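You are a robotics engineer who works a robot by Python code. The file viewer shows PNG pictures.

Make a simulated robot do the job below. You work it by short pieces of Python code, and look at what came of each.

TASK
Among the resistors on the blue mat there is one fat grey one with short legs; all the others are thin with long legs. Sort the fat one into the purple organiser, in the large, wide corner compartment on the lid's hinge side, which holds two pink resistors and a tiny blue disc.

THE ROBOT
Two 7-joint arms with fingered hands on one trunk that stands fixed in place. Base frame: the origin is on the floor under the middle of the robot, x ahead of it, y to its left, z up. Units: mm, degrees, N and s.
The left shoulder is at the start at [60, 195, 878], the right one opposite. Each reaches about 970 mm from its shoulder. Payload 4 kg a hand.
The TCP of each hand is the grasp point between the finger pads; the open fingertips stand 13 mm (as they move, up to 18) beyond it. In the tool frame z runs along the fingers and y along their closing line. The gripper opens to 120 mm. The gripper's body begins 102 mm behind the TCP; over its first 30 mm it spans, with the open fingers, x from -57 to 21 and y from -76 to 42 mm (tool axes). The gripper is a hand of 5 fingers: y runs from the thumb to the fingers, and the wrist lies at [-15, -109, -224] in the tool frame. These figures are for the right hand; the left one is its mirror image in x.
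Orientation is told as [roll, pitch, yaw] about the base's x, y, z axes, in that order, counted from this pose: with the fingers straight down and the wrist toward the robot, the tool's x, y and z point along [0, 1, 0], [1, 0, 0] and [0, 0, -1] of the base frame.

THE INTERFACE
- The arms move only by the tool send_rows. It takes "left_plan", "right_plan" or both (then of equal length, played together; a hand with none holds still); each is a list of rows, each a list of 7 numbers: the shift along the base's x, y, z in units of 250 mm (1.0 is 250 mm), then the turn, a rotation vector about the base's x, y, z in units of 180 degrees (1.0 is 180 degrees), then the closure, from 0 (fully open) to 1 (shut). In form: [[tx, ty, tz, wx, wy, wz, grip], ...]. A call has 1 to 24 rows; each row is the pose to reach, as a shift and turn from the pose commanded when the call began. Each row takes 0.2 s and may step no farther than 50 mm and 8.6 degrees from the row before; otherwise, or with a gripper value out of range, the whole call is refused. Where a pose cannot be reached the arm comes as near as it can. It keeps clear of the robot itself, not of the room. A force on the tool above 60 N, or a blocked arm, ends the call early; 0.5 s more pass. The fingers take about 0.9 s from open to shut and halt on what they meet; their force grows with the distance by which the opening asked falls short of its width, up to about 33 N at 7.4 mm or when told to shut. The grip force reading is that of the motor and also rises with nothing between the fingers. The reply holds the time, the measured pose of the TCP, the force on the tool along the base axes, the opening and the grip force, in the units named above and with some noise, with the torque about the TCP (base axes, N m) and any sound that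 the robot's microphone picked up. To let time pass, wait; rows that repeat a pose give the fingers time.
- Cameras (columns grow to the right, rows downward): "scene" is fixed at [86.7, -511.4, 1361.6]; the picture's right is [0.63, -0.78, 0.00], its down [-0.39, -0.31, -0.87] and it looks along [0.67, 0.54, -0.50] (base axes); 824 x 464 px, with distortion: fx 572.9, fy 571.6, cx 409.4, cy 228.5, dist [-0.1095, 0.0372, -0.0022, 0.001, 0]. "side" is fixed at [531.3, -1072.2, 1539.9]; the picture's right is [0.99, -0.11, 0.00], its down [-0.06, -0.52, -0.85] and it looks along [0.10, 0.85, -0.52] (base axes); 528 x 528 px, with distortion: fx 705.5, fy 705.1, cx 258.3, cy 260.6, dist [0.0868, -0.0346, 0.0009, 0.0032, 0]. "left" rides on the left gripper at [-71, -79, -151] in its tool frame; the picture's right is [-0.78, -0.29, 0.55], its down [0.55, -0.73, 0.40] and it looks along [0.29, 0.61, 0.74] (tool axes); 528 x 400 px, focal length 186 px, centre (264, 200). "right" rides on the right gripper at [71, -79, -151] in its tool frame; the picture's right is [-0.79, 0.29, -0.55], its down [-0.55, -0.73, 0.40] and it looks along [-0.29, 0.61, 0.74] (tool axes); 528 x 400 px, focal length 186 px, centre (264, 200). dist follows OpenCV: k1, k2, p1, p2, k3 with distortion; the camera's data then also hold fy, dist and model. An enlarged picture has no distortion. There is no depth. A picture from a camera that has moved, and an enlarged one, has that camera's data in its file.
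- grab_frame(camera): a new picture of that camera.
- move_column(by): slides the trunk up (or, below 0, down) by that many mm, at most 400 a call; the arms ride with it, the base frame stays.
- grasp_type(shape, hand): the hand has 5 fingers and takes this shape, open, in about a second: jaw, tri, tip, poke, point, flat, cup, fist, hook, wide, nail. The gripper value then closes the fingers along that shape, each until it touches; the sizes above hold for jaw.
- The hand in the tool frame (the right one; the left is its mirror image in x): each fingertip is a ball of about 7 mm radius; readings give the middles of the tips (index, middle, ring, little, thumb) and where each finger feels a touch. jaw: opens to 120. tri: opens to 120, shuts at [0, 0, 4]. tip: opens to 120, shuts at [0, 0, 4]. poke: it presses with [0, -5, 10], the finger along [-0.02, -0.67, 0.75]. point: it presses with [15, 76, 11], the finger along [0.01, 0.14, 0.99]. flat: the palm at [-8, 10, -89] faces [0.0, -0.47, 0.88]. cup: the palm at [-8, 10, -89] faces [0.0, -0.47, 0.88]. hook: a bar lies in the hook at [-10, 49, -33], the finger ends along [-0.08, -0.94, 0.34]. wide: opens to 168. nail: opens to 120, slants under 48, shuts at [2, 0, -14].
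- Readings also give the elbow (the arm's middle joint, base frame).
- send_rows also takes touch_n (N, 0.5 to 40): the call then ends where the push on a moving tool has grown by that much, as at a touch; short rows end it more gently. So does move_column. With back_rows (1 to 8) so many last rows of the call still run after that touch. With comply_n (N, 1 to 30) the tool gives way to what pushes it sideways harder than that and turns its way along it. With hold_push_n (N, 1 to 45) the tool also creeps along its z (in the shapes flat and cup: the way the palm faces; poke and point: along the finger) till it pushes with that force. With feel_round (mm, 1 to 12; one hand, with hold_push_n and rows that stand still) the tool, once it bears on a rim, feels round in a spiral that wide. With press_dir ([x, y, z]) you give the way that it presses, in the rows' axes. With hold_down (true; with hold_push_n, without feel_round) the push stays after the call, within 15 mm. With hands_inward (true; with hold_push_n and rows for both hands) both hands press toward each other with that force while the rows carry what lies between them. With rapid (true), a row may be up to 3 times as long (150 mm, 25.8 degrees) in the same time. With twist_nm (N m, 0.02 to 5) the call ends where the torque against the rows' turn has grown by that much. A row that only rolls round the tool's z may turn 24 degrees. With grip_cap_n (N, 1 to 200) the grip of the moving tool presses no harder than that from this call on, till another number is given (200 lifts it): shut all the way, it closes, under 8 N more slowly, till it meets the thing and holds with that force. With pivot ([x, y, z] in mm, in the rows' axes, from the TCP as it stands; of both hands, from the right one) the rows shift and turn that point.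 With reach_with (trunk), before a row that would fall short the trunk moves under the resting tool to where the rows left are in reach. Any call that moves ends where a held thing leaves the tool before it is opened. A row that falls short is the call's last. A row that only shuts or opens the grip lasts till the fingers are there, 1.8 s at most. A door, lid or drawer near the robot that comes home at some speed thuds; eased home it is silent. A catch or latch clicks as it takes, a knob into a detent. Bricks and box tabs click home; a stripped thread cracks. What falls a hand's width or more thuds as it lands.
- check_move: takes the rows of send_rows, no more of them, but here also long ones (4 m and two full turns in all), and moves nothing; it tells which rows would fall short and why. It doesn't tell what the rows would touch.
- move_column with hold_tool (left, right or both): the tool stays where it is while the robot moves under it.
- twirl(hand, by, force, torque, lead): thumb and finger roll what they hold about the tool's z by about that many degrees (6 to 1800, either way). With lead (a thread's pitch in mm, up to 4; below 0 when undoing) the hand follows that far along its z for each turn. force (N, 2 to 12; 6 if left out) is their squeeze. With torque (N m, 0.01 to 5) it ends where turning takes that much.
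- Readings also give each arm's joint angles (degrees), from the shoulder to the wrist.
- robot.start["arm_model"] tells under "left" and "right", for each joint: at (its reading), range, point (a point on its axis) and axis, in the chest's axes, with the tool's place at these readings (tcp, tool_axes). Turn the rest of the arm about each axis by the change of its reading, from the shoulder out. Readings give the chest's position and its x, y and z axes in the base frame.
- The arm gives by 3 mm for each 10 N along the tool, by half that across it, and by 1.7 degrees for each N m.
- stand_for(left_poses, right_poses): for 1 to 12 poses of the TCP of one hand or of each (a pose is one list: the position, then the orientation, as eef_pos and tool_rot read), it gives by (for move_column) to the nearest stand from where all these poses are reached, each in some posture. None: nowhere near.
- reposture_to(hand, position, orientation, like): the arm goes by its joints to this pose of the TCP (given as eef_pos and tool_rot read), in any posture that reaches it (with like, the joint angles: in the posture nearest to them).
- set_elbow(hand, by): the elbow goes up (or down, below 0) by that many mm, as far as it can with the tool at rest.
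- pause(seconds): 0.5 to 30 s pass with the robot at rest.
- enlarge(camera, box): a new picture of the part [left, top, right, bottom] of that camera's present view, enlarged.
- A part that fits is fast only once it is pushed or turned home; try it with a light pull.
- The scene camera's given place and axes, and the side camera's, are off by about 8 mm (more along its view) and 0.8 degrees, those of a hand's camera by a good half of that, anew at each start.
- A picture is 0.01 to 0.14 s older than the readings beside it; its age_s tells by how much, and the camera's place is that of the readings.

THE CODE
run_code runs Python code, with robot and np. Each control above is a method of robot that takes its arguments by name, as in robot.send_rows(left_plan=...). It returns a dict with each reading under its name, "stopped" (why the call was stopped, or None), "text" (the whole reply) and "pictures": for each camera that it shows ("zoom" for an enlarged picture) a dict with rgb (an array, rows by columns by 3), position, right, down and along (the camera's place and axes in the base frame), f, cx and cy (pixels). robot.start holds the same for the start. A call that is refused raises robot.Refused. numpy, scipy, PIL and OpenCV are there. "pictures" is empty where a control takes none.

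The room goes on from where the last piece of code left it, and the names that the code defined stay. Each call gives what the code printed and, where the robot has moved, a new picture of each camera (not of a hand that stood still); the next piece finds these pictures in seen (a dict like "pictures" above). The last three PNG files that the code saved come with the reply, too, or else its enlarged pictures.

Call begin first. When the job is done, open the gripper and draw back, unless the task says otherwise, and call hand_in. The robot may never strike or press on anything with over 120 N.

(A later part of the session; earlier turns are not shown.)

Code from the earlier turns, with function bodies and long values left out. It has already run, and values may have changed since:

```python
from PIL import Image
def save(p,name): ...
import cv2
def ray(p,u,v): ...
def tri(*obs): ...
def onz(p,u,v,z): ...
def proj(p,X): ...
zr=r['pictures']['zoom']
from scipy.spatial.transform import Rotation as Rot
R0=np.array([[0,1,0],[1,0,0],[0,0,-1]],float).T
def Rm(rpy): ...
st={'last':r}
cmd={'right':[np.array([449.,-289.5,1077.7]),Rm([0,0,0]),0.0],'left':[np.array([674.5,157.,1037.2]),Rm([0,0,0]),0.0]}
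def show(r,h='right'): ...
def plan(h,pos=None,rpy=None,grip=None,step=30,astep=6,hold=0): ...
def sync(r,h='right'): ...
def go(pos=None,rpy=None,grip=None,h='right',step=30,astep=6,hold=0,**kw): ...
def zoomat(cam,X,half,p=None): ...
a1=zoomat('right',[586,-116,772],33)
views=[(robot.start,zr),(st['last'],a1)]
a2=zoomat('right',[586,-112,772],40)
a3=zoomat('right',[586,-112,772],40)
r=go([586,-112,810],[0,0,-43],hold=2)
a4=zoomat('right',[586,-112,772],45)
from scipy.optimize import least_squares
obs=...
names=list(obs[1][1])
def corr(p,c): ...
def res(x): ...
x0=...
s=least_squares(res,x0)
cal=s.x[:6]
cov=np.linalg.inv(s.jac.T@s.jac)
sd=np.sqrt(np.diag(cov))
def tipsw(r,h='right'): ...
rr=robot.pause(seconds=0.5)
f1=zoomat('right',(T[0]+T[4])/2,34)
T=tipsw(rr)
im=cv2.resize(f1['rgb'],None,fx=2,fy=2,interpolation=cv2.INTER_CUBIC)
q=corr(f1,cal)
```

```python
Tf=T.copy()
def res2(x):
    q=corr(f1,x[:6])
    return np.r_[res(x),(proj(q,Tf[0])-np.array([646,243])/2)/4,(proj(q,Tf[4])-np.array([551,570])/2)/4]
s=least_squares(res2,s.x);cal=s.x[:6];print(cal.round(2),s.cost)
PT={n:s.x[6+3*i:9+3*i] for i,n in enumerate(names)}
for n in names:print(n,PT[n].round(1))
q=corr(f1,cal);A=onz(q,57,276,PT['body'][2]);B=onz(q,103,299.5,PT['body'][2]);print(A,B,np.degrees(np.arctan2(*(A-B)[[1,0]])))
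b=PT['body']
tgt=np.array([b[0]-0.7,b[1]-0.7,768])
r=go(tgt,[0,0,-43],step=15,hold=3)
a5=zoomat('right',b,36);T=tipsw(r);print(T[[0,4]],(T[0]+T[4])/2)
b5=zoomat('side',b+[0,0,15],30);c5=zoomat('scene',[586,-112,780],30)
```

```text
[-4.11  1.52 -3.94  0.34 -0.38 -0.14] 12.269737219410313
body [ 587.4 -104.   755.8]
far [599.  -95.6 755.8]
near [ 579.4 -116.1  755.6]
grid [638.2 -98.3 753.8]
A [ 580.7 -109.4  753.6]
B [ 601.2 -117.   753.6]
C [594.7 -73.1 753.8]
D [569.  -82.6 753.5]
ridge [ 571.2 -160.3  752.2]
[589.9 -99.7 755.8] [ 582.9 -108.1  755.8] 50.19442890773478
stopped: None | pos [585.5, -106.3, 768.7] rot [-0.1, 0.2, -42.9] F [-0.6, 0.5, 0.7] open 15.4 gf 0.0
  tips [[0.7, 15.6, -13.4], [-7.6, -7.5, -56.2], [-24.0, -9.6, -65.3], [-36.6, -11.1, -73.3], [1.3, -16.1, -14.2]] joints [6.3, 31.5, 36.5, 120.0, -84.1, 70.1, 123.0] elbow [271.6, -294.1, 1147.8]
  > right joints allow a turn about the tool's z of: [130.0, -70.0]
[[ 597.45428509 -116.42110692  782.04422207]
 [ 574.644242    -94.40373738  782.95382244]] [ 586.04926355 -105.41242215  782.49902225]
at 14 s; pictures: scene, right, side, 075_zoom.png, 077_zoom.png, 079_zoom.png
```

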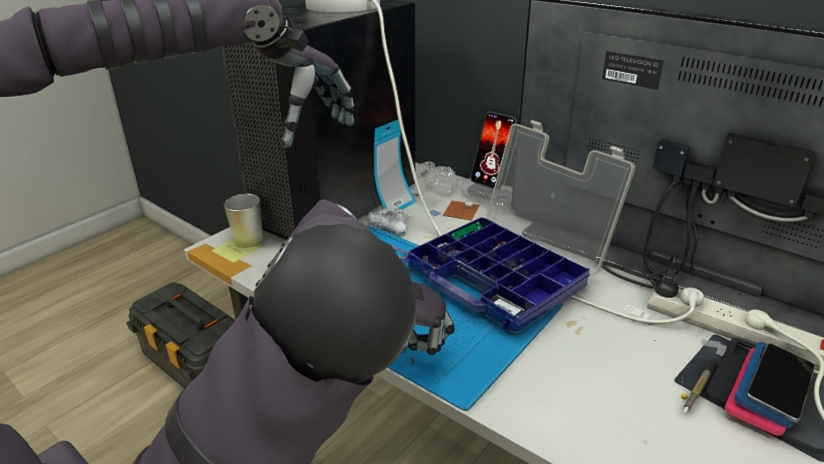

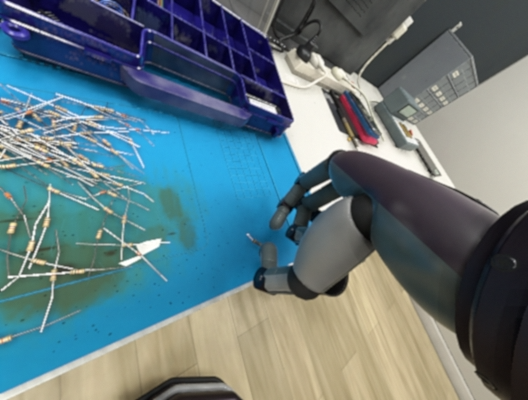

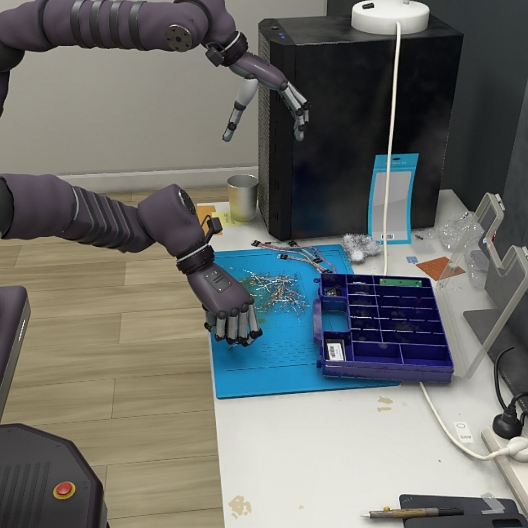

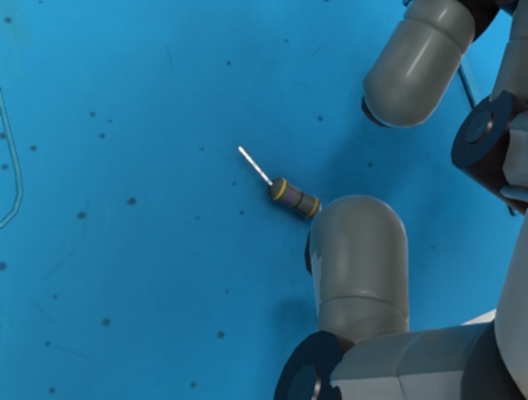

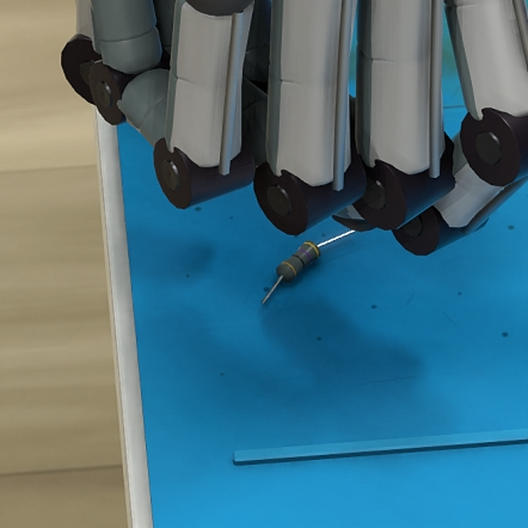

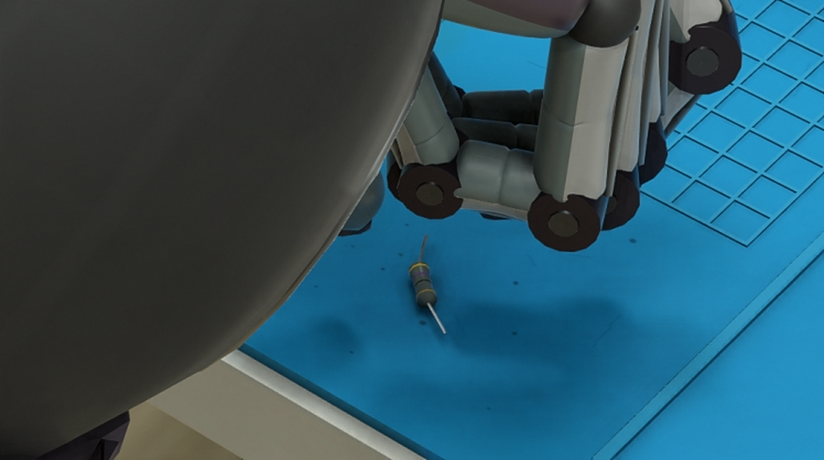

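```python
q=corr(a5,cal);print(onz(q,295,199,755.8),onz(q,240,148,755.8),proj(q,PT['body']))
bb=(onz(q,295,199,755.8)+PT['body'])/2
mid=(T[0]+T[4])/2
d=bb[:2]-mid[:2];print(d)
r=go([cmd['right'][0][0]+d[0],cmd['right'][0][1]+d[1],752],[0,0,-42],step=4,hold=2,touch_n=2.5)
a6=zoomat('right',b,36);T=tipsw(r);print(T[[0,4]],(T[0]+T[4])/2)
c6=zoomat('scene',[586,-112,775],20)
```

```text
[ 587.3 -103.6  755.8] [599.  -95.3 755.8] [296.7223164  197.74127576]
[1.32212084 1.611529  ]
stopped: None | pos [585.9, -103.5, 753.4] rot [-0.2, 0.2, -42.4] F [-0.1, -0.4, -0.3] open 15.4 gf 0.1
  tips [[0.7, 15.6, -13.4], [-7.6, -7.5, -56.2], [-24.0, -9.6, -65.3], [-36.6, -11.1, -73.3], [1.3, -16.1, -14.2]] joints [6.2, 32.9, 35.4, 120.9, -86.2, 69.2, 124.6] elbow [277.8, -292.4, 1138.5]
  > right joints allow a turn about the tool's z of: [130.0, -70.0]
[[ 597.95791678 -113.49913089  766.74293912]
 [ 574.95754381  -91.68062084  767.65148865]] [ 586.45773029 -102.58987586  767.19721388]
at 15 s; pictures: scene, right, side, 083_zoom.png, 085_zoom.png
```

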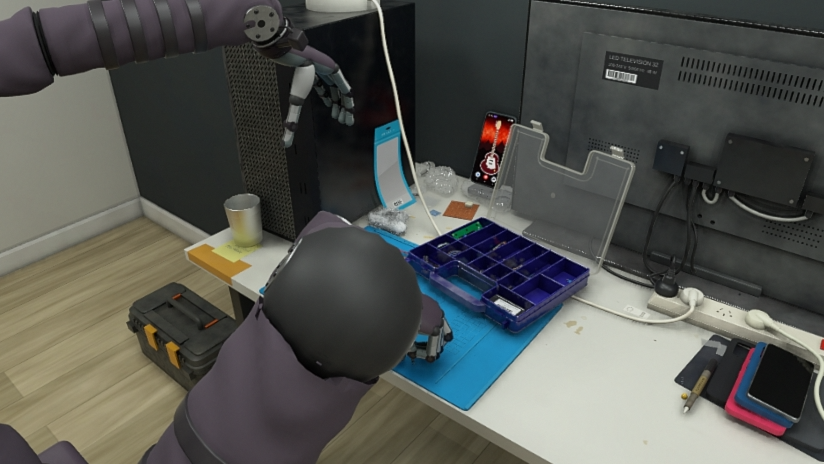

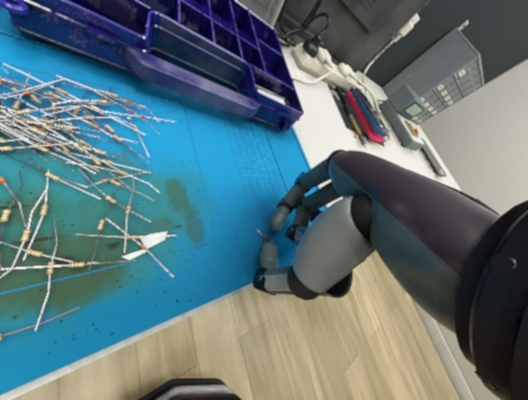

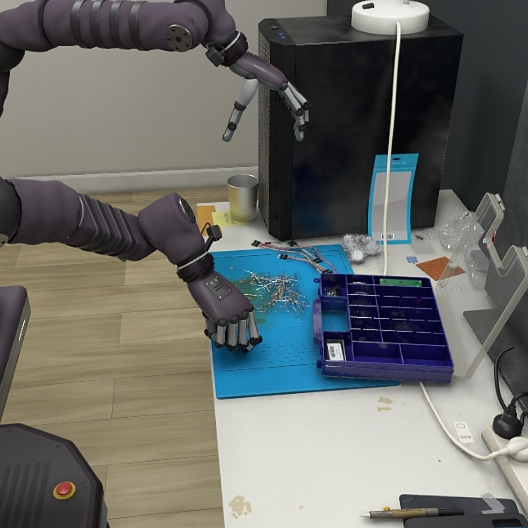

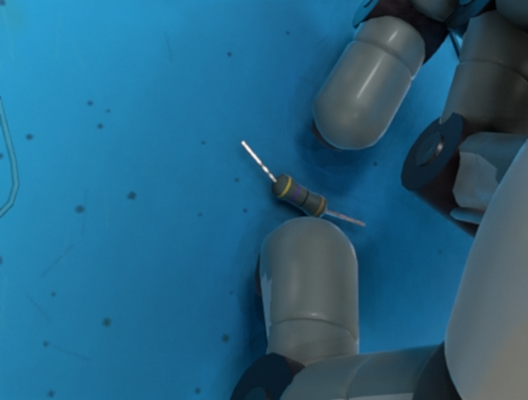

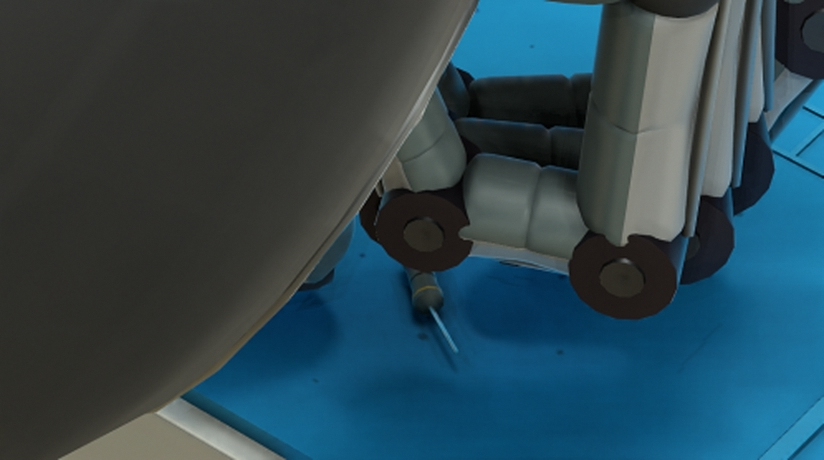

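```python
q=corr(a6,cal);print(onz(q,299,196,755.8))
r=go(cmd['right'][0]+[0.5,-0.5,0],hold=7,hold_push_n=3)
a7=zoomat('right',b,36);T=tipsw(r);print(T[[0,4]],(T[0]+T[4])/2)
c7=zoomat('scene',[586,-112,775],20)
```

```text
[ 587.4 -104.9  755.8]
stopped: None | pos [586.5, -103.6, 747.1] rot [-0.2, 0.1, -42.1] F [-1.0, -2.6, 3.5] open 16.3 gf 0.1
  tips [[0.6, 15.7, -13.1], [-7.6, -7.5, -56.2], [-24.0, -9.6, -65.3], [-36.6, -11.1, -73.3], [1.3, -16.1, -14.2]] joints [6.3, 33.5, 34.8, 121.1, -87.2, 68.7, 125.2] elbow [281.6, -293.5, 1138.1]
  > right_touch: [[5.8, 14.3, -5.8], -, -, -, [-0.8, -12.3, -5.6]]
  > right joints allow a turn about the tool's z of: [130.0, -70.0]
[[ 598.59887501 -113.66189633  760.17040419]
 [ 575.47737054  -91.82141767  761.32345381]] [ 587.03812278 -102.741657    760.746929  ]
at 17 s; pictures: scene, right, side, 089_zoom.png, 091_zoom.png
```

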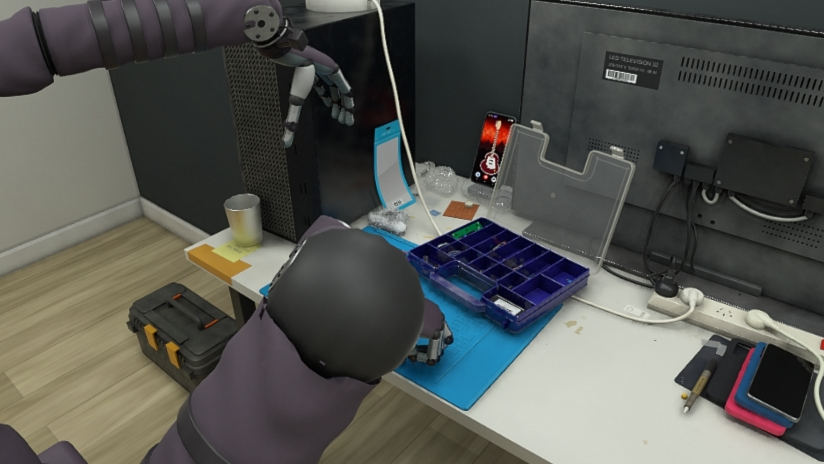

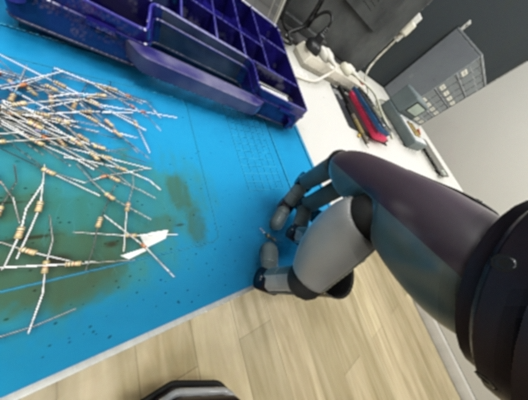

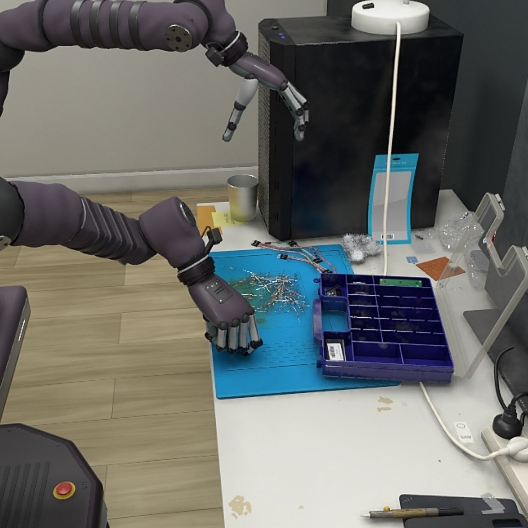

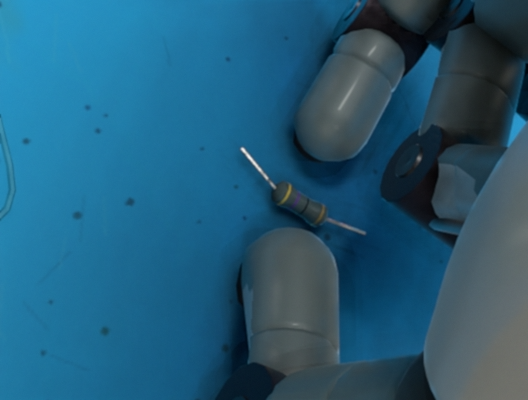

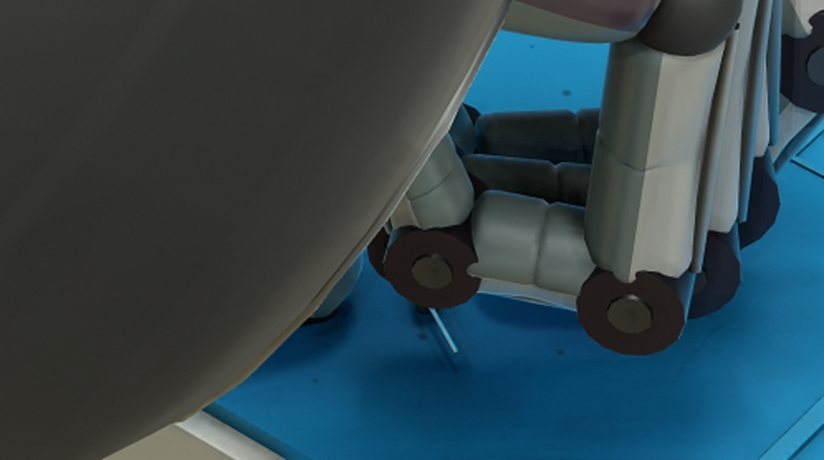

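```python
r=go(grip=1.0,hold=4,hold_push_n=3,grip_cap_n=5)
a8=zoomat('right',b,33)
c8=zoomat('scene',[586,-112,775],20)
```

```text
stopped: None | pos [587.2, -103.6, 746.0] rot [-0.2, 0.3, -41.9] F [0.2, -0.4, 1.6] open 1.0 gf 4.9
  tips [[3.8, 3.7, -14.0], [-8.5, -7.5, -62.2], [-23.9, -9.7, -72.4], [-36.6, -10.5, -77.9], [1.6, -10.0, -14.0]] joints [6.3, 33.4, 34.8, 121.2, -87.2, 68.6, 125.1] elbow [276.0, -294.3, 1133.5]
  > right_touch: [[1.0, 1.3, -9.3], -, -, -, [0.0, -5.0, -8.9]]
  > right joints allow a turn about the tool's z of: [130.0, -70.0]
at 19 s; pictures: scene, right, side, 095_zoom.png, 097_zoom.png
```

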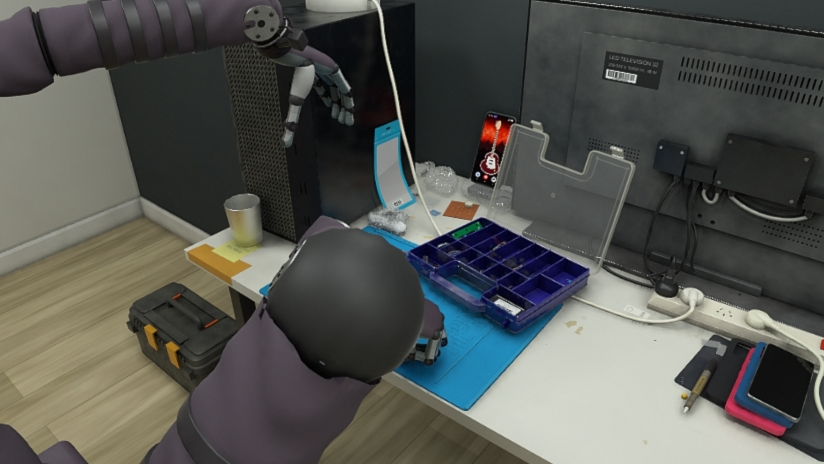

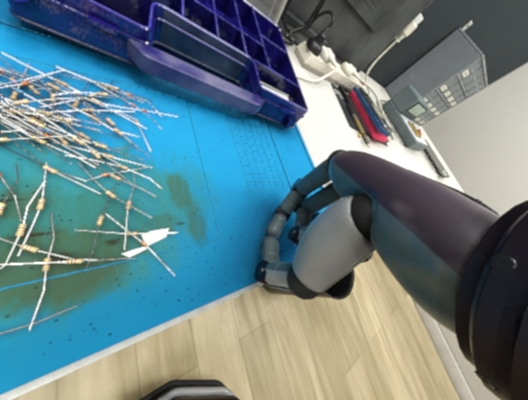

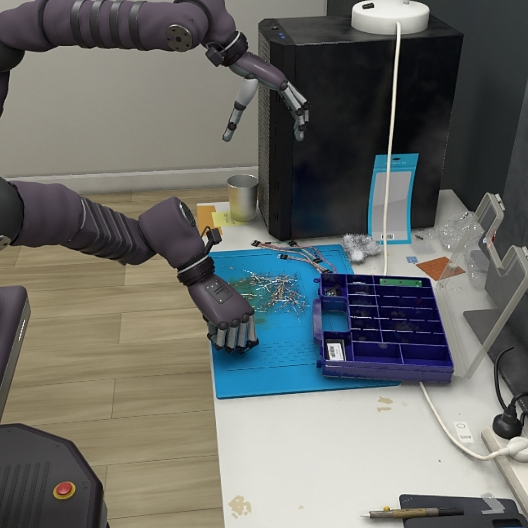

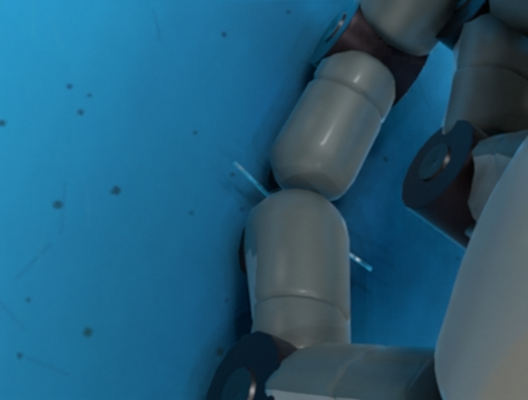

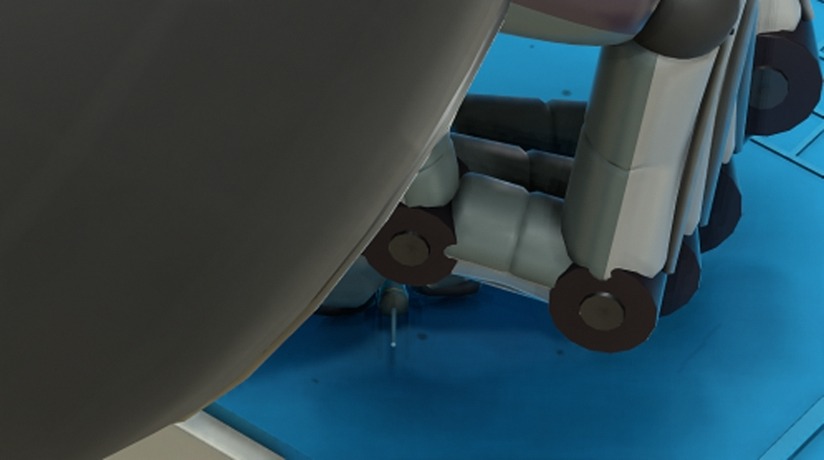

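```python
r=go(cmd['right'][0]+[0,0,24],step=8,hold=2)
a9=zoomat('right',np.array(r['right_eef_pos'])+[0,0,10],33)
c9=zoomat('scene',[586,-112,785],22)
b9=zoomat('side',[587,-104,770],22)
```

```text
stopped: None | pos [585.6, -103.1, 770.3] rot [-0.2, 0.3, -41.9] F [0.2, 1.2, -0.1] open 0.2 gf 5.3
  tips [[3.8, 3.7, -14.0], [-7.8, -4.6, -67.7], [-23.7, -6.5, -75.7], [-36.9, -8.8, -82.2], [1.6, -10.0, -14.0]] joints [5.8, 31.2, 36.0, 120.1, -84.0, 69.4, 122.2] elbow [270.1, -291.6, 1147.8]
  > right_touch: [[-1.6, -0.8, -8.6], -, -, -, [-0.7, -5.3, -9.9]]
  > right joints allow a turn about the tool's z of: [130.0, -70.0]
at 20 s; pictures: scene, right, side, 101_zoom.png, 103_zoom.png, 105_zoom.png
```

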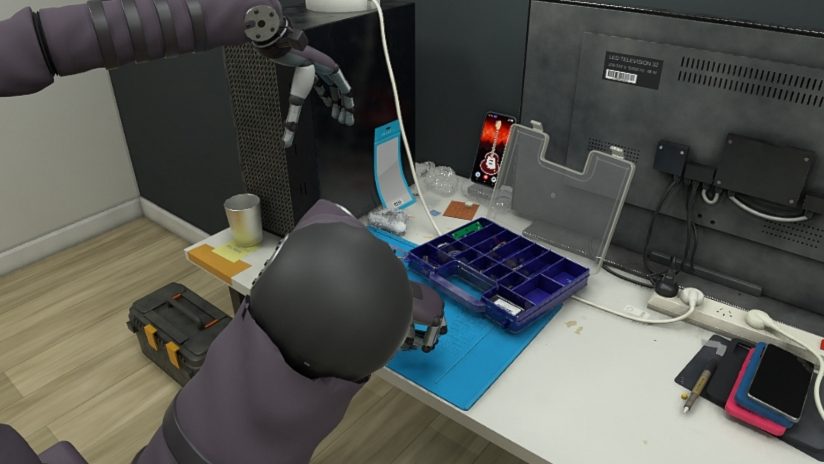

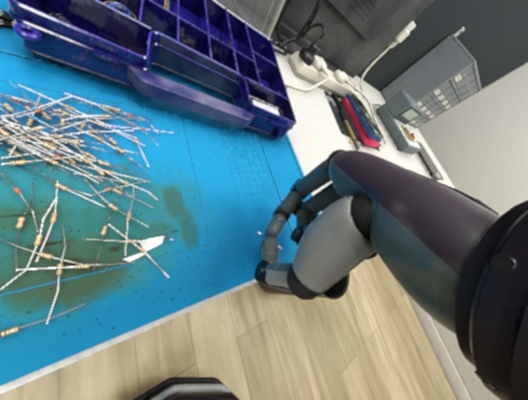

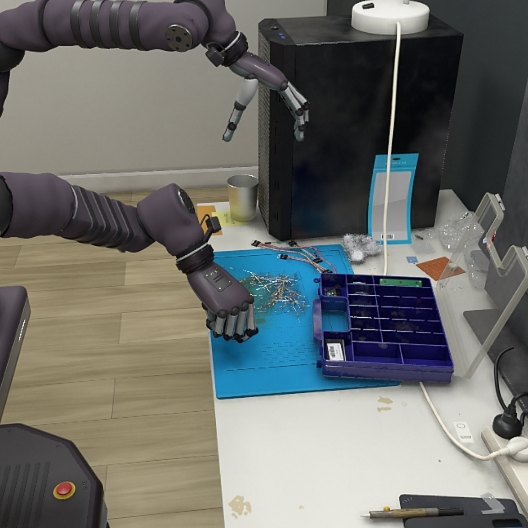

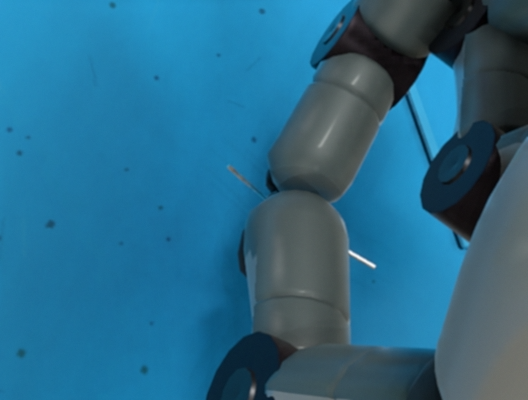

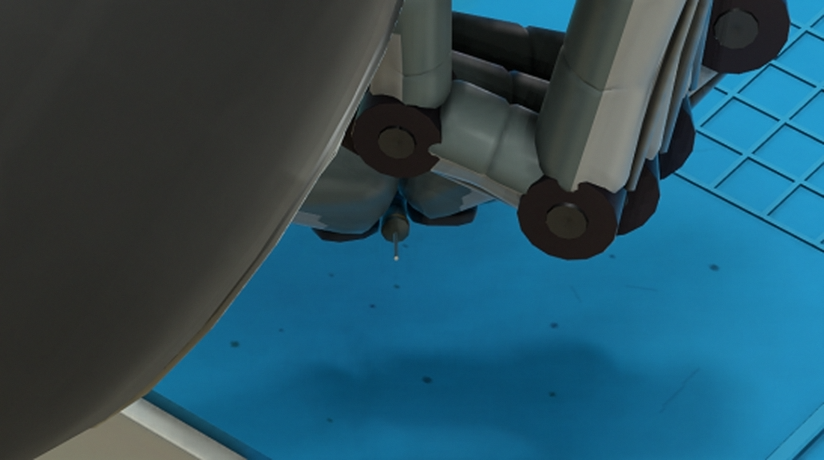

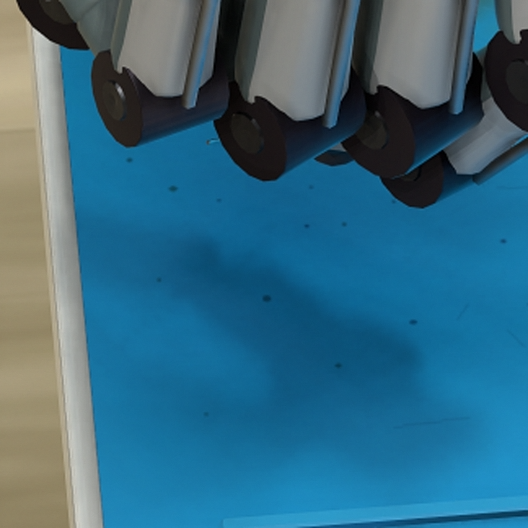

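```python
r=go(cmd['right'][0]+[0,0,60],step=8,hold=1)
def zoombox(cam,X,half):
    return zoomat(cam,X,half)
CC=np.array([900,-195,790.])
o1=zoomat('right',CC,33)
r=go([660,-150,850],[0,-5,-20],step=8,astep=2,hold=2)
o2=zoomat('right',CC,33)
o3=zoomat('left',CC,33)
```

```text
stopped: None | pos [587.4, -104.5, 830.2] rot [-0.2, 0.3, -41.9] F [-0.6, 0.1, -0.7] open 0.2 gf 4.9
  tips [[3.8, 3.7, -14.0], [-7.8, -4.6, -67.7], [-23.7, -6.5, -75.7], [-36.9, -8.8, -82.2], [1.6, -10.0, -14.0]] joints [4.4, 26.7, 38.3, 115.7, -76.9, 72.2, 114.5] elbow [246.7, -291.1, 1164.8]
  > right_touch: [[-1.4, -0.8, -8.8], -, -, -, [-0.8, -5.2, -9.6]]
  > right joints allow a turn about the tool's z of: [110.0, -210.0]
stopped: None | pos [660.2, -150.4, 851.2] rot [0.1, -5.2, -20.1] F [-0.4, 0.1, 0.9] open 0.2 gf 5.2
  tips [[3.8, 3.7, -14.0], [-7.8, -4.6, -67.7], [-23.7, -6.5, -75.7], [-36.9, -8.8, -82.2], [1.6, -10.0, -14.0]] joints [14.2, 25.1, 37.6, 111.8, -88.0, 53.1, 92.3] elbow [236.9, -317.7, 1157.5]
  > right_touch: [[0.9, -1.1, -8.0], -, -, -, [-0.4, -5.3, -8.4]]
  > right joints allow a turn about the tool's z of: [110.0, -160.0]
at 25 s; pictures: scene, right, side, 109_zoom.png, 112_zoom.png, 114_zoom.png
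```

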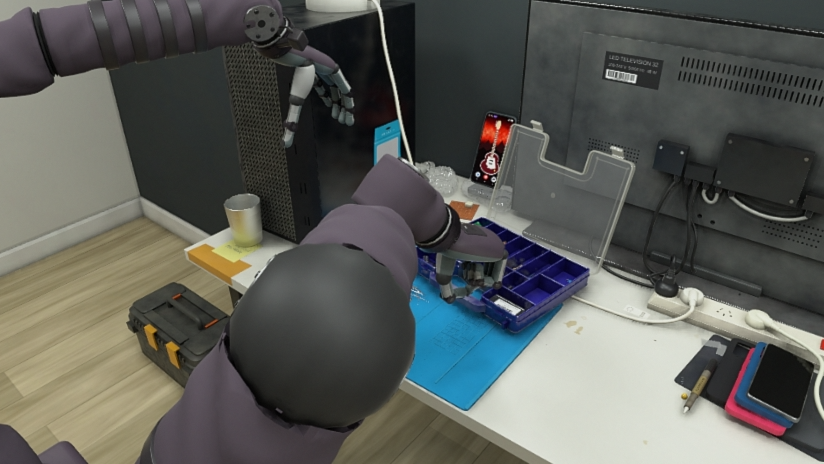

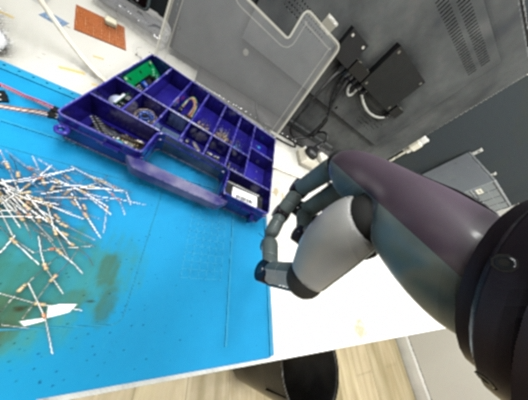

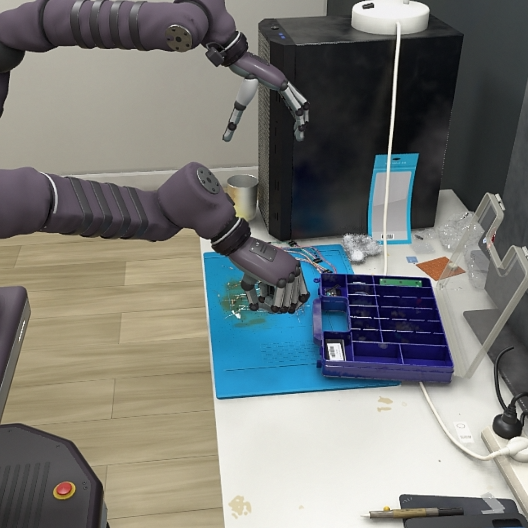

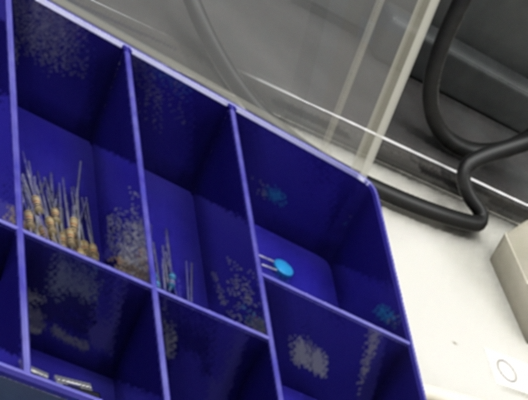

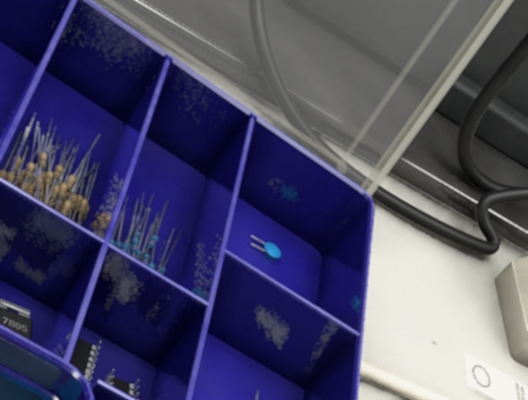

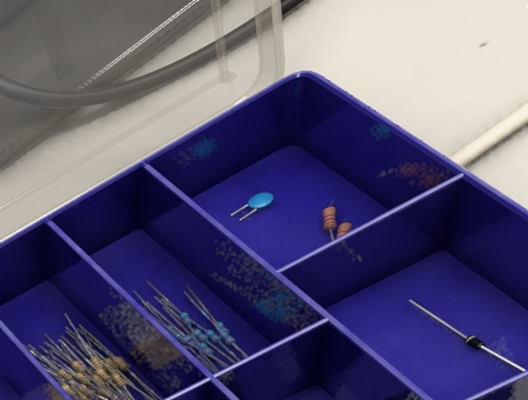

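```python
q1,q2=corr(o1,cal),corr(o2,cal)
pts={'hinge inner':[(231,106),(252,117),(146,165)],'div inner':[(264,276),(226,252),(277,272)],'div outer':[(411,343),(360,334),(463,176)],'corner':[(373,181),(371,197),(303,72)],'disc':[(284,268),(273,251),(260,200)]}
for n,(u1,u2,u3) in pts.items(): print(n,tri((q1,*u1),(q2,*u2)),tri((q1,*u1),(q2,*u2),(o3,*u3)))
P=np.array(r['right_eef_pos'])+[0,0,10]
h1=zoomat('right',P,33);h2=zoomat('scene',P+[0,0,15],30);h3=zoomat('left',P+[0,0,15],33)
```

```text
hinge inner (array([ 924.5, -175.6,  799.1]), [0.8, 0.8]) (array([ 951.5, -189. ,  785.1]), [0.7, 3.6, 3.0])
div inner (array([ 851.7, -165.3,  799.4]), [0.5, 0.5]) (array([ 876.7, -179.3,  782.8]), [1.3, 3.5, 2.3])
div outer (array([ 842.8, -212.8,  800.5]), [0.4, 0.4]) (array([ 867.3, -231.4,  783.5]), [1.4, 3.1, 1.8])
corner (array([ 912.2, -222.1,  802.1]), [0.8, 0.8]) (array([ 944.7, -242.7,  784.5]), [1.4, 3.5, 2.1])
disc (array([ 901.8, -201.5,  771.2]), [0.6, 0.6]) (array([ 931. , -219. ,  752.3]), [1.0, 3.7, 2.7])
at 25 s; pictures: 117_zoom.png, 119_zoom.png, 121_zoom.png
```

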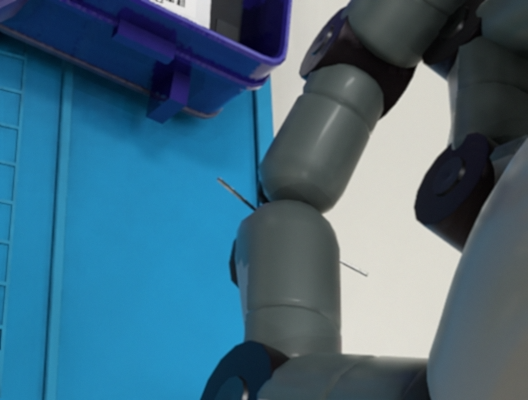

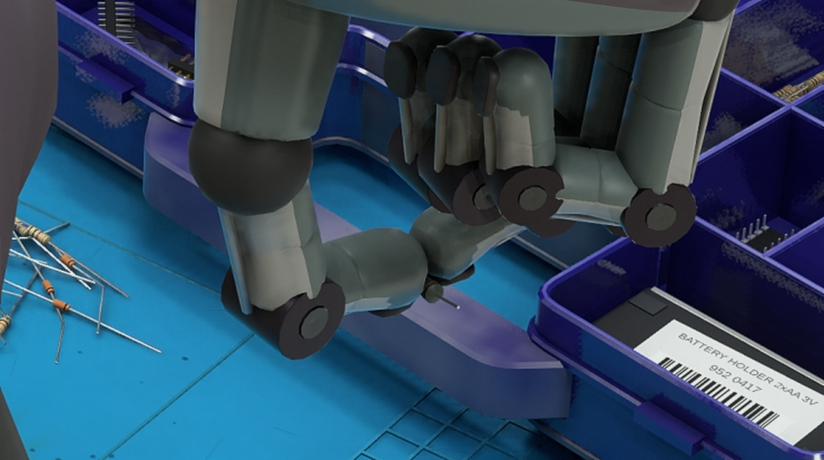

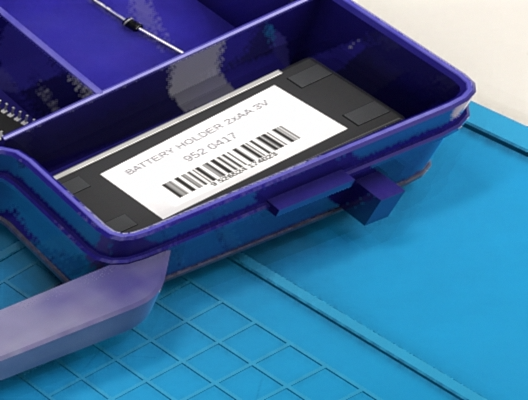

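```python
r=robot.move_column(by=100,hold_tool='right');show(r);print(r['left_eef_pos'],r['left_force'],r['chest position']);sync(r);sync(r,'left')
for x in (895,905):
  for pitch in (-12,-15,-18,-22):
    for z in (795,825):
        rows,_=plan('right',[x,-207,z],[0,pitch,-10],step=45);print(x,pitch,z,robot.check_move(right_plan=rows)['text'].split('\n')[0][:200])
```

```text
stopped: None | pos [660.3, -151.1, 850.3] rot [0.1, -5.2, -20.1] F [0.8, 0.8, -0.4] open 0.2 gf 5.0
  tips [[2.9, 4.5, -13.1], [-7.8, -4.6, -67.7], [-23.7, -6.5, -75.7], [-36.9, -8.8, -82.2], [1.6, -10.0, -14.0]] joints [16.5, 33.1, 32.6, 117.5, -105.5, 50.4, 107.5] elbow [275.8, -330.3, 1225.4]
  > right_touch: [[1.2, -1.2, -8.4], -, -, -, [0.6, -5.2, -8.7]]
[674.2, 157.5, 1136.6] [1.0, 0.0, 0.6] [0.9, -1.2, 976.5]
895 -12 795 every row is in reach
895 -12 825 every row is in reach
895 -15 795 every row is in reach
895 -15 825 every row is in reach
895 -18 795 every row is in reach
895 -18 825 every row is in reach
895 -22 795 every row is in reach
895 -22 825 every row is in reach
905 -12 795 every row is in reach
905 -12 825 every row is in reach
905 -15 795 every row is in reach
905 -15 825 every row is in reach
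905 -18 795 every row is in reach
905 -18 825 every row is in reach
905 -22 795 every row is in reach
905 -22 825 every row is in reach
at 27 s; pictures: scene, left, side
```

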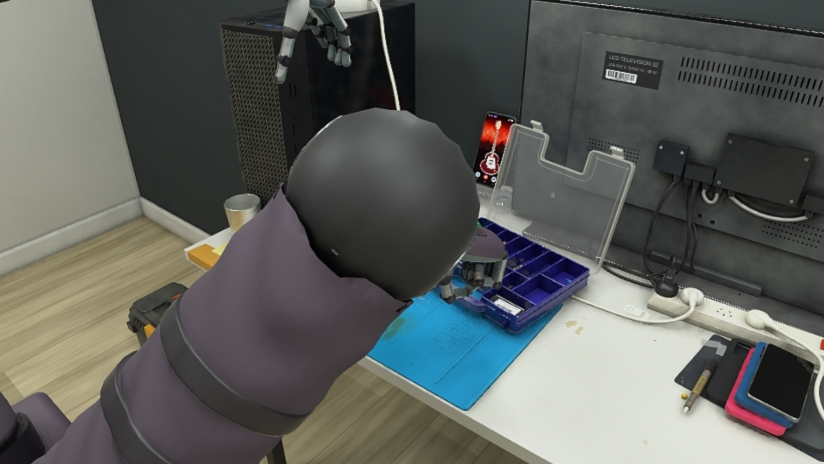

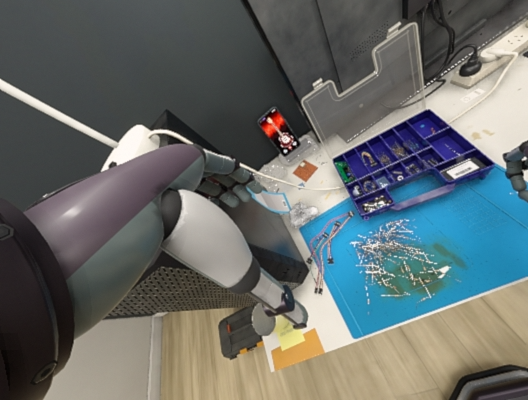

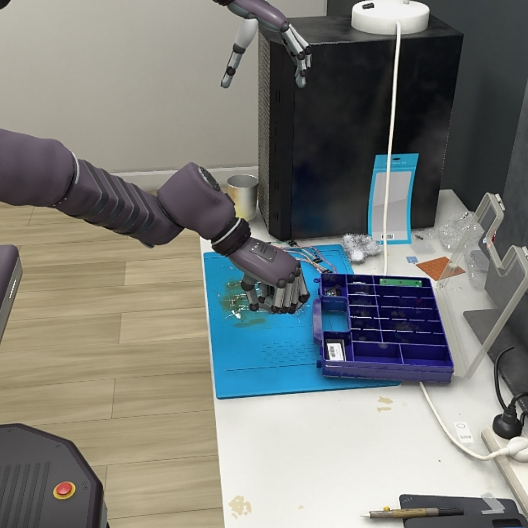

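```python
r=go([700,-245,840],[0,-10,-12],step=8,astep=2,hold=1)
r=go([790,-255,835],[0,-14,-10],step=8,astep=2,hold=2)
CC=np.array([905,-208,780.])
o4=zoomat('right',CC,55);g4=robot.grab_frame(camera='right')['pictures']['right']
r=go([850,-262,835],[0,-14,-10],step=8,astep=2,hold=2)
o5=zoomat('right',CC,60);g5=robot.grab_frame(camera='right')['pictures']['right']
s5=zoomat('side',[900,-230,850],100)
```

```text
stopped: None | pos [701.2, -244.4, 838.8] rot [0.1, -9.9, -12.2] F [0.9, 0.4, -0.2] open 0.2 gf 4.9
  tips [[2.9, 4.5, -13.1], [-7.8, -4.6, -67.7], [-23.7, -6.5, -75.7], [-36.9, -8.8, -82.2], [1.6, -10.0, -14.0]] joints [27.8, 32.4, 28.7, 113.6, -121.2, 34.1, 103.8] elbow [260.4, -370.7, 1210.6]
  > right_touch: [[1.0, -0.5, -8.5], -, -, -, [0.3, -5.1, -9.0]]
  > right joints allow a turn about the tool's z of: [150.0, -170.0]
stopped: stopped in row 14 (right hand): the held thing left the tool; the commanded pose is now the measured one | pos [790.3, -254.8, 832.5] rot [0.2, -14.2, -10.1] F [0.8, 1.3, 0.3] open 0.2 gf 5.0
  tips [[2.3, 1.4, -13.5], [-7.8, -4.6, -67.7], [-23.7, -6.5, -75.7], [-36.9, -8.8, -82.2], [1.5, -9.0, -14.5]] joints [24.5, 43.6, 26.6, 95.9, -122.5, 30.9, 97.5] elbow [310.9, -362.3, 1162.7]
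  > right joints allow a turn about the tool's z of: [110.0, -30.0]
  > stopped in row 14 (right hand): the held thing left the tool; the commanded pose is now the measured one
stopped: None | pos [849.9, -261.5, 836.2] rot [0.2, -14.1, -10.1] F [-0.8, -0.2, 0.2] open 0.2 gf 4.9
  tips [[2.3, 1.4, -13.5], [-7.8, -4.6, -67.7], [-23.7, -6.5, -75.7], [-36.9, -8.8, -82.2], [1.5, -9.0, -14.5]] joints [18.6, 51.3, 24.0, 79.6, -108.9, 28.9, 82.7] elbow [343.7, -335.4, 1131.9]
  > right joints allow a turn about the tool's z of: [70.0, -10.0]
at 36 s; pictures: scene, right, side, 143_zoom.png, 147_zoom.png, 150_zoom.png
```

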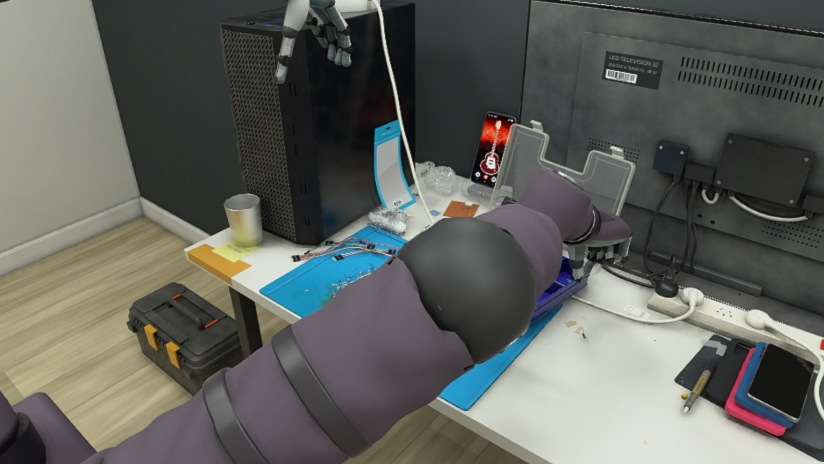

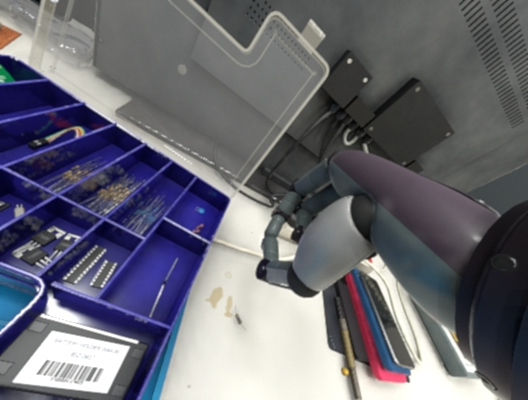

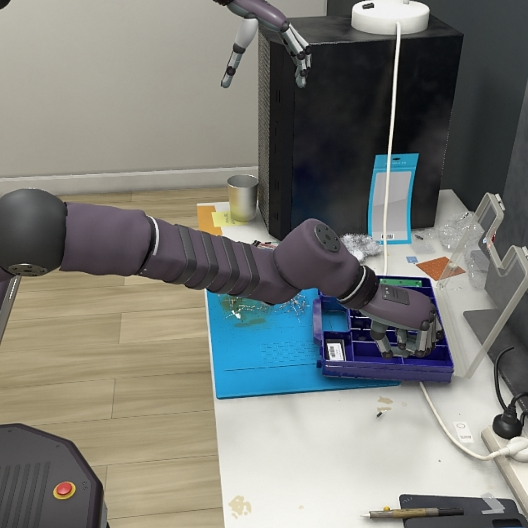

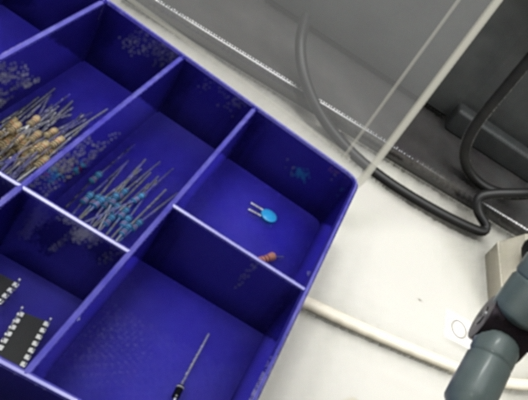

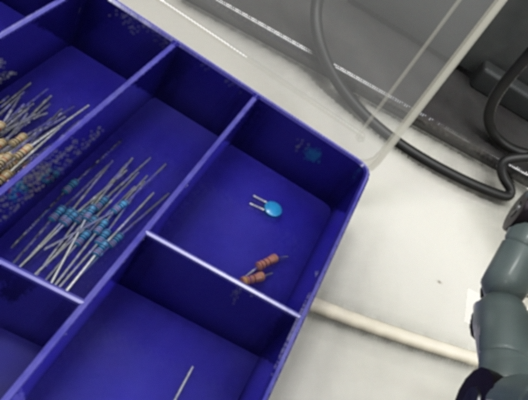

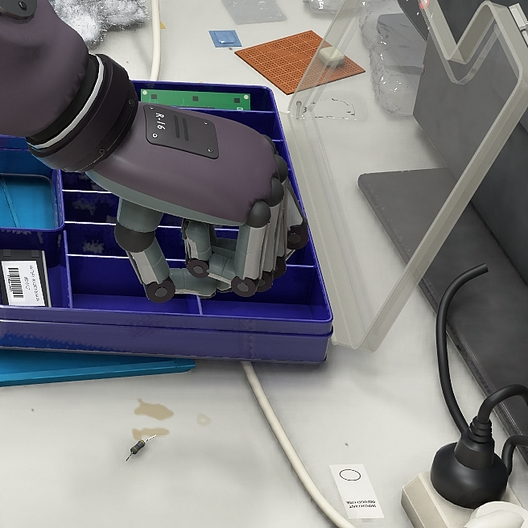

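```python
q4,q5=corr(o4,cal),corr(o5,cal)
more={'hinge inner':[(253,110),(256,97)],'div inner':[(174,206),(146,233)],'div outer':[(304,289),(299,316)],'corner':[(357,183),(368,167)],'disc':[(269,215),(274,208)]}
CP={}
for n,(u1,u2,u3) in pts.items():
    X,e=tri((q1,*u1),(q2,*u2),(q4,*more[n][0]),(q5,*more[n][1]));CP[n]=X;print(n,X,e)
print(onz(corr(g5,cal),238,319,751))
Rp=onz(corr(g5,cal),238,319,751)
d1=zoomat('right',Rp,40);d2=zoomat('side',Rp+[0,0,15],25);d3=zoomat('scene',Rp+[0,0,15],25)
```

```text
hinge inner [ 936.9 -181.8  791.7] [1.6, 1.1, 0.7, 1.4]
div inner [ 860.8 -170.2  793.2] [0.8, 1.2, 0.7, 0.7]
div outer [ 852.1 -219.8  793.9] [0.8, 1.1, 0.5, 0.7]
corner [ 928.3 -232.6  792.5] [1.7, 1.4, 1.0, 0.5]
disc [ 912.9 -207.9  763.9] [0.8, 1.3, 0.8, 0.9]
[ 801.5 -287.3  751. ]
at 36 s; pictures: 153_zoom.png, 155_zoom.png, 157_zoom.png
```

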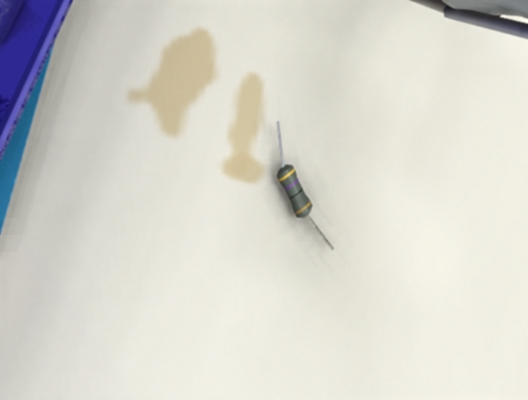

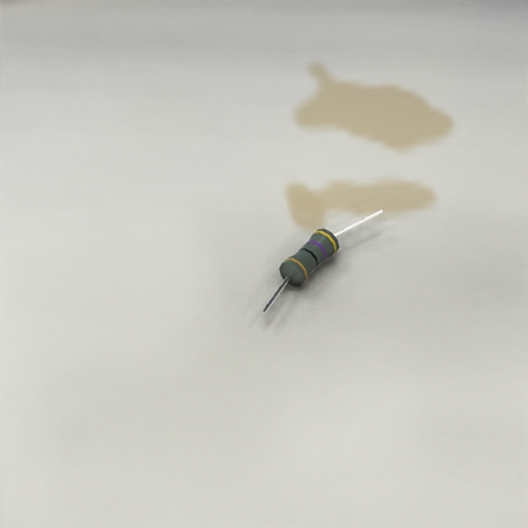

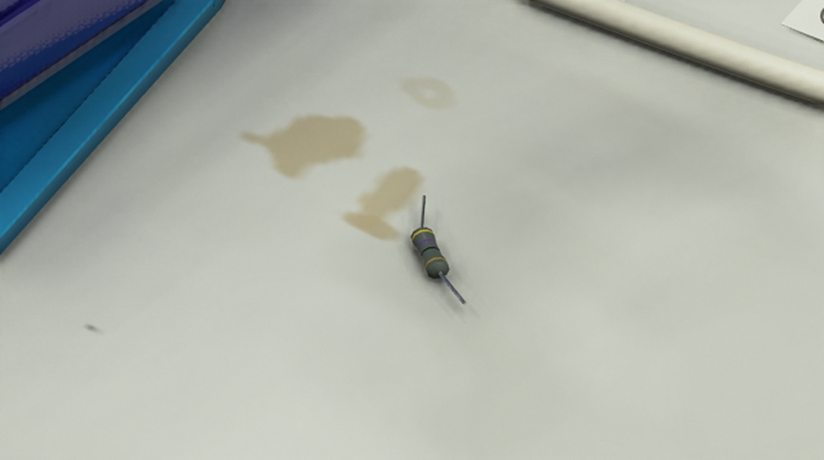

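```python
q=corr(d1,cal)
for z in (750,753):
    A=onz(q,284,166,z);B=onz(q,306,215,z);print(A,B,(A+B)/2,np.linalg.norm(A-B),np.degrees(np.arctan2(*(A-B)[[1,0]])))
for yaw in (-30,-40,-45):
    rows,_=plan('right',[800,-288,742],[0,0,yaw],step=45);print(yaw,robot.check_move(right_plan=rows)['text'])
r=go([885,-215,825],[0,-13,-10],step=15,astep=3,hold=1)
r=go([894,-201,803],[0,-13,-10],step=6,hold=2,touch_n=2)
k1=zoomat('right',[895,-201,795],50);k2=zoomat('side',[900,-215,830],55);k3=zoomat('left',[895,-201,810],33)
```

```text
[ 806.1 -285.3  750. ] [ 797.6 -292.2  750. ] [ 801.85 -288.75  750.  ] 10.948059188732937 39.06847307508015
[ 805.3 -283.6  753. ] [ 796.9 -290.4  753. ] [ 801.1 -287.   753. ] 10.80740486888499 38.99099404250536
-30 every row is in reach
right fingertips at the last pose, as now bent (base frame): [[803.0, -286.0, 757.0], [792.0, -292.0, 811.0], [782.0, -305.0, 819.0], [775.0, -316.0, 825.0], [793.0, -282.0, 757.0]]
-40 every row is in reach
right fingertips at the last pose, as now bent (base frame): [[803.0, -287.0, 757.0], [791.0, -291.0, 811.0], [779.0, -302.0, 819.0], [770.0, -311.0, 825.0], [794.0, -281.0, 757.0]]
-45 every row is in reach
right fingertips at the last pose, as now bent (base frame): [[803.0, -287.0, 757.0], [791.0, -290.0, 811.0], [778.0, -300.0, 819.0], [768.0, -308.0, 825.0], [794.0, -281.0, 757.0]]
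stopped: None | pos [884.9, -214.5, 824.2] rot [-0.2, -12.5, -10.1] F [-0.1, 0.0, -0.5] open 0.2 gf 5.7
  tips [[2.3, 1.4, -13.5], [-7.8, -4.6, -67.7], [-23.7, -6.5, -75.7], [-36.9, -8.8, -82.2], [1.5, -9.0, -14.5]] joints [11.7, 59.7, 24.0, 67.2, -100.1, 33.0, 73.5] elbow [379.5, -293.6, 1098.8]
  > right joints allow a turn about the tool's z of: [50.0, -20.0]
stopped: None | pos [893.7, -200.0, 802.7] rot [-0.2, -12.6, -10.0] F [-0.6, 0.0, 0.4] open 0.2 gf 5.0
  tips [[2.3, 1.4, -13.5], [-7.8, -4.6, -67.7], [-23.7, -6.5, -75.7], [-36.9, -8.8, -82.2], [1.5, -9.0, -14.5]] joints [10.0, 63.6, 23.0, 63.4, -101.0, 32.7, 74.5] elbow [388.9, -279.1, 1081.6]
  > right joints allow a turn about the tool's z of: [40.0, -20.0]
at 39 s; pictures: scene, right, side, 164_zoom.png, 166_zoom.png, 168_zoom.png
```

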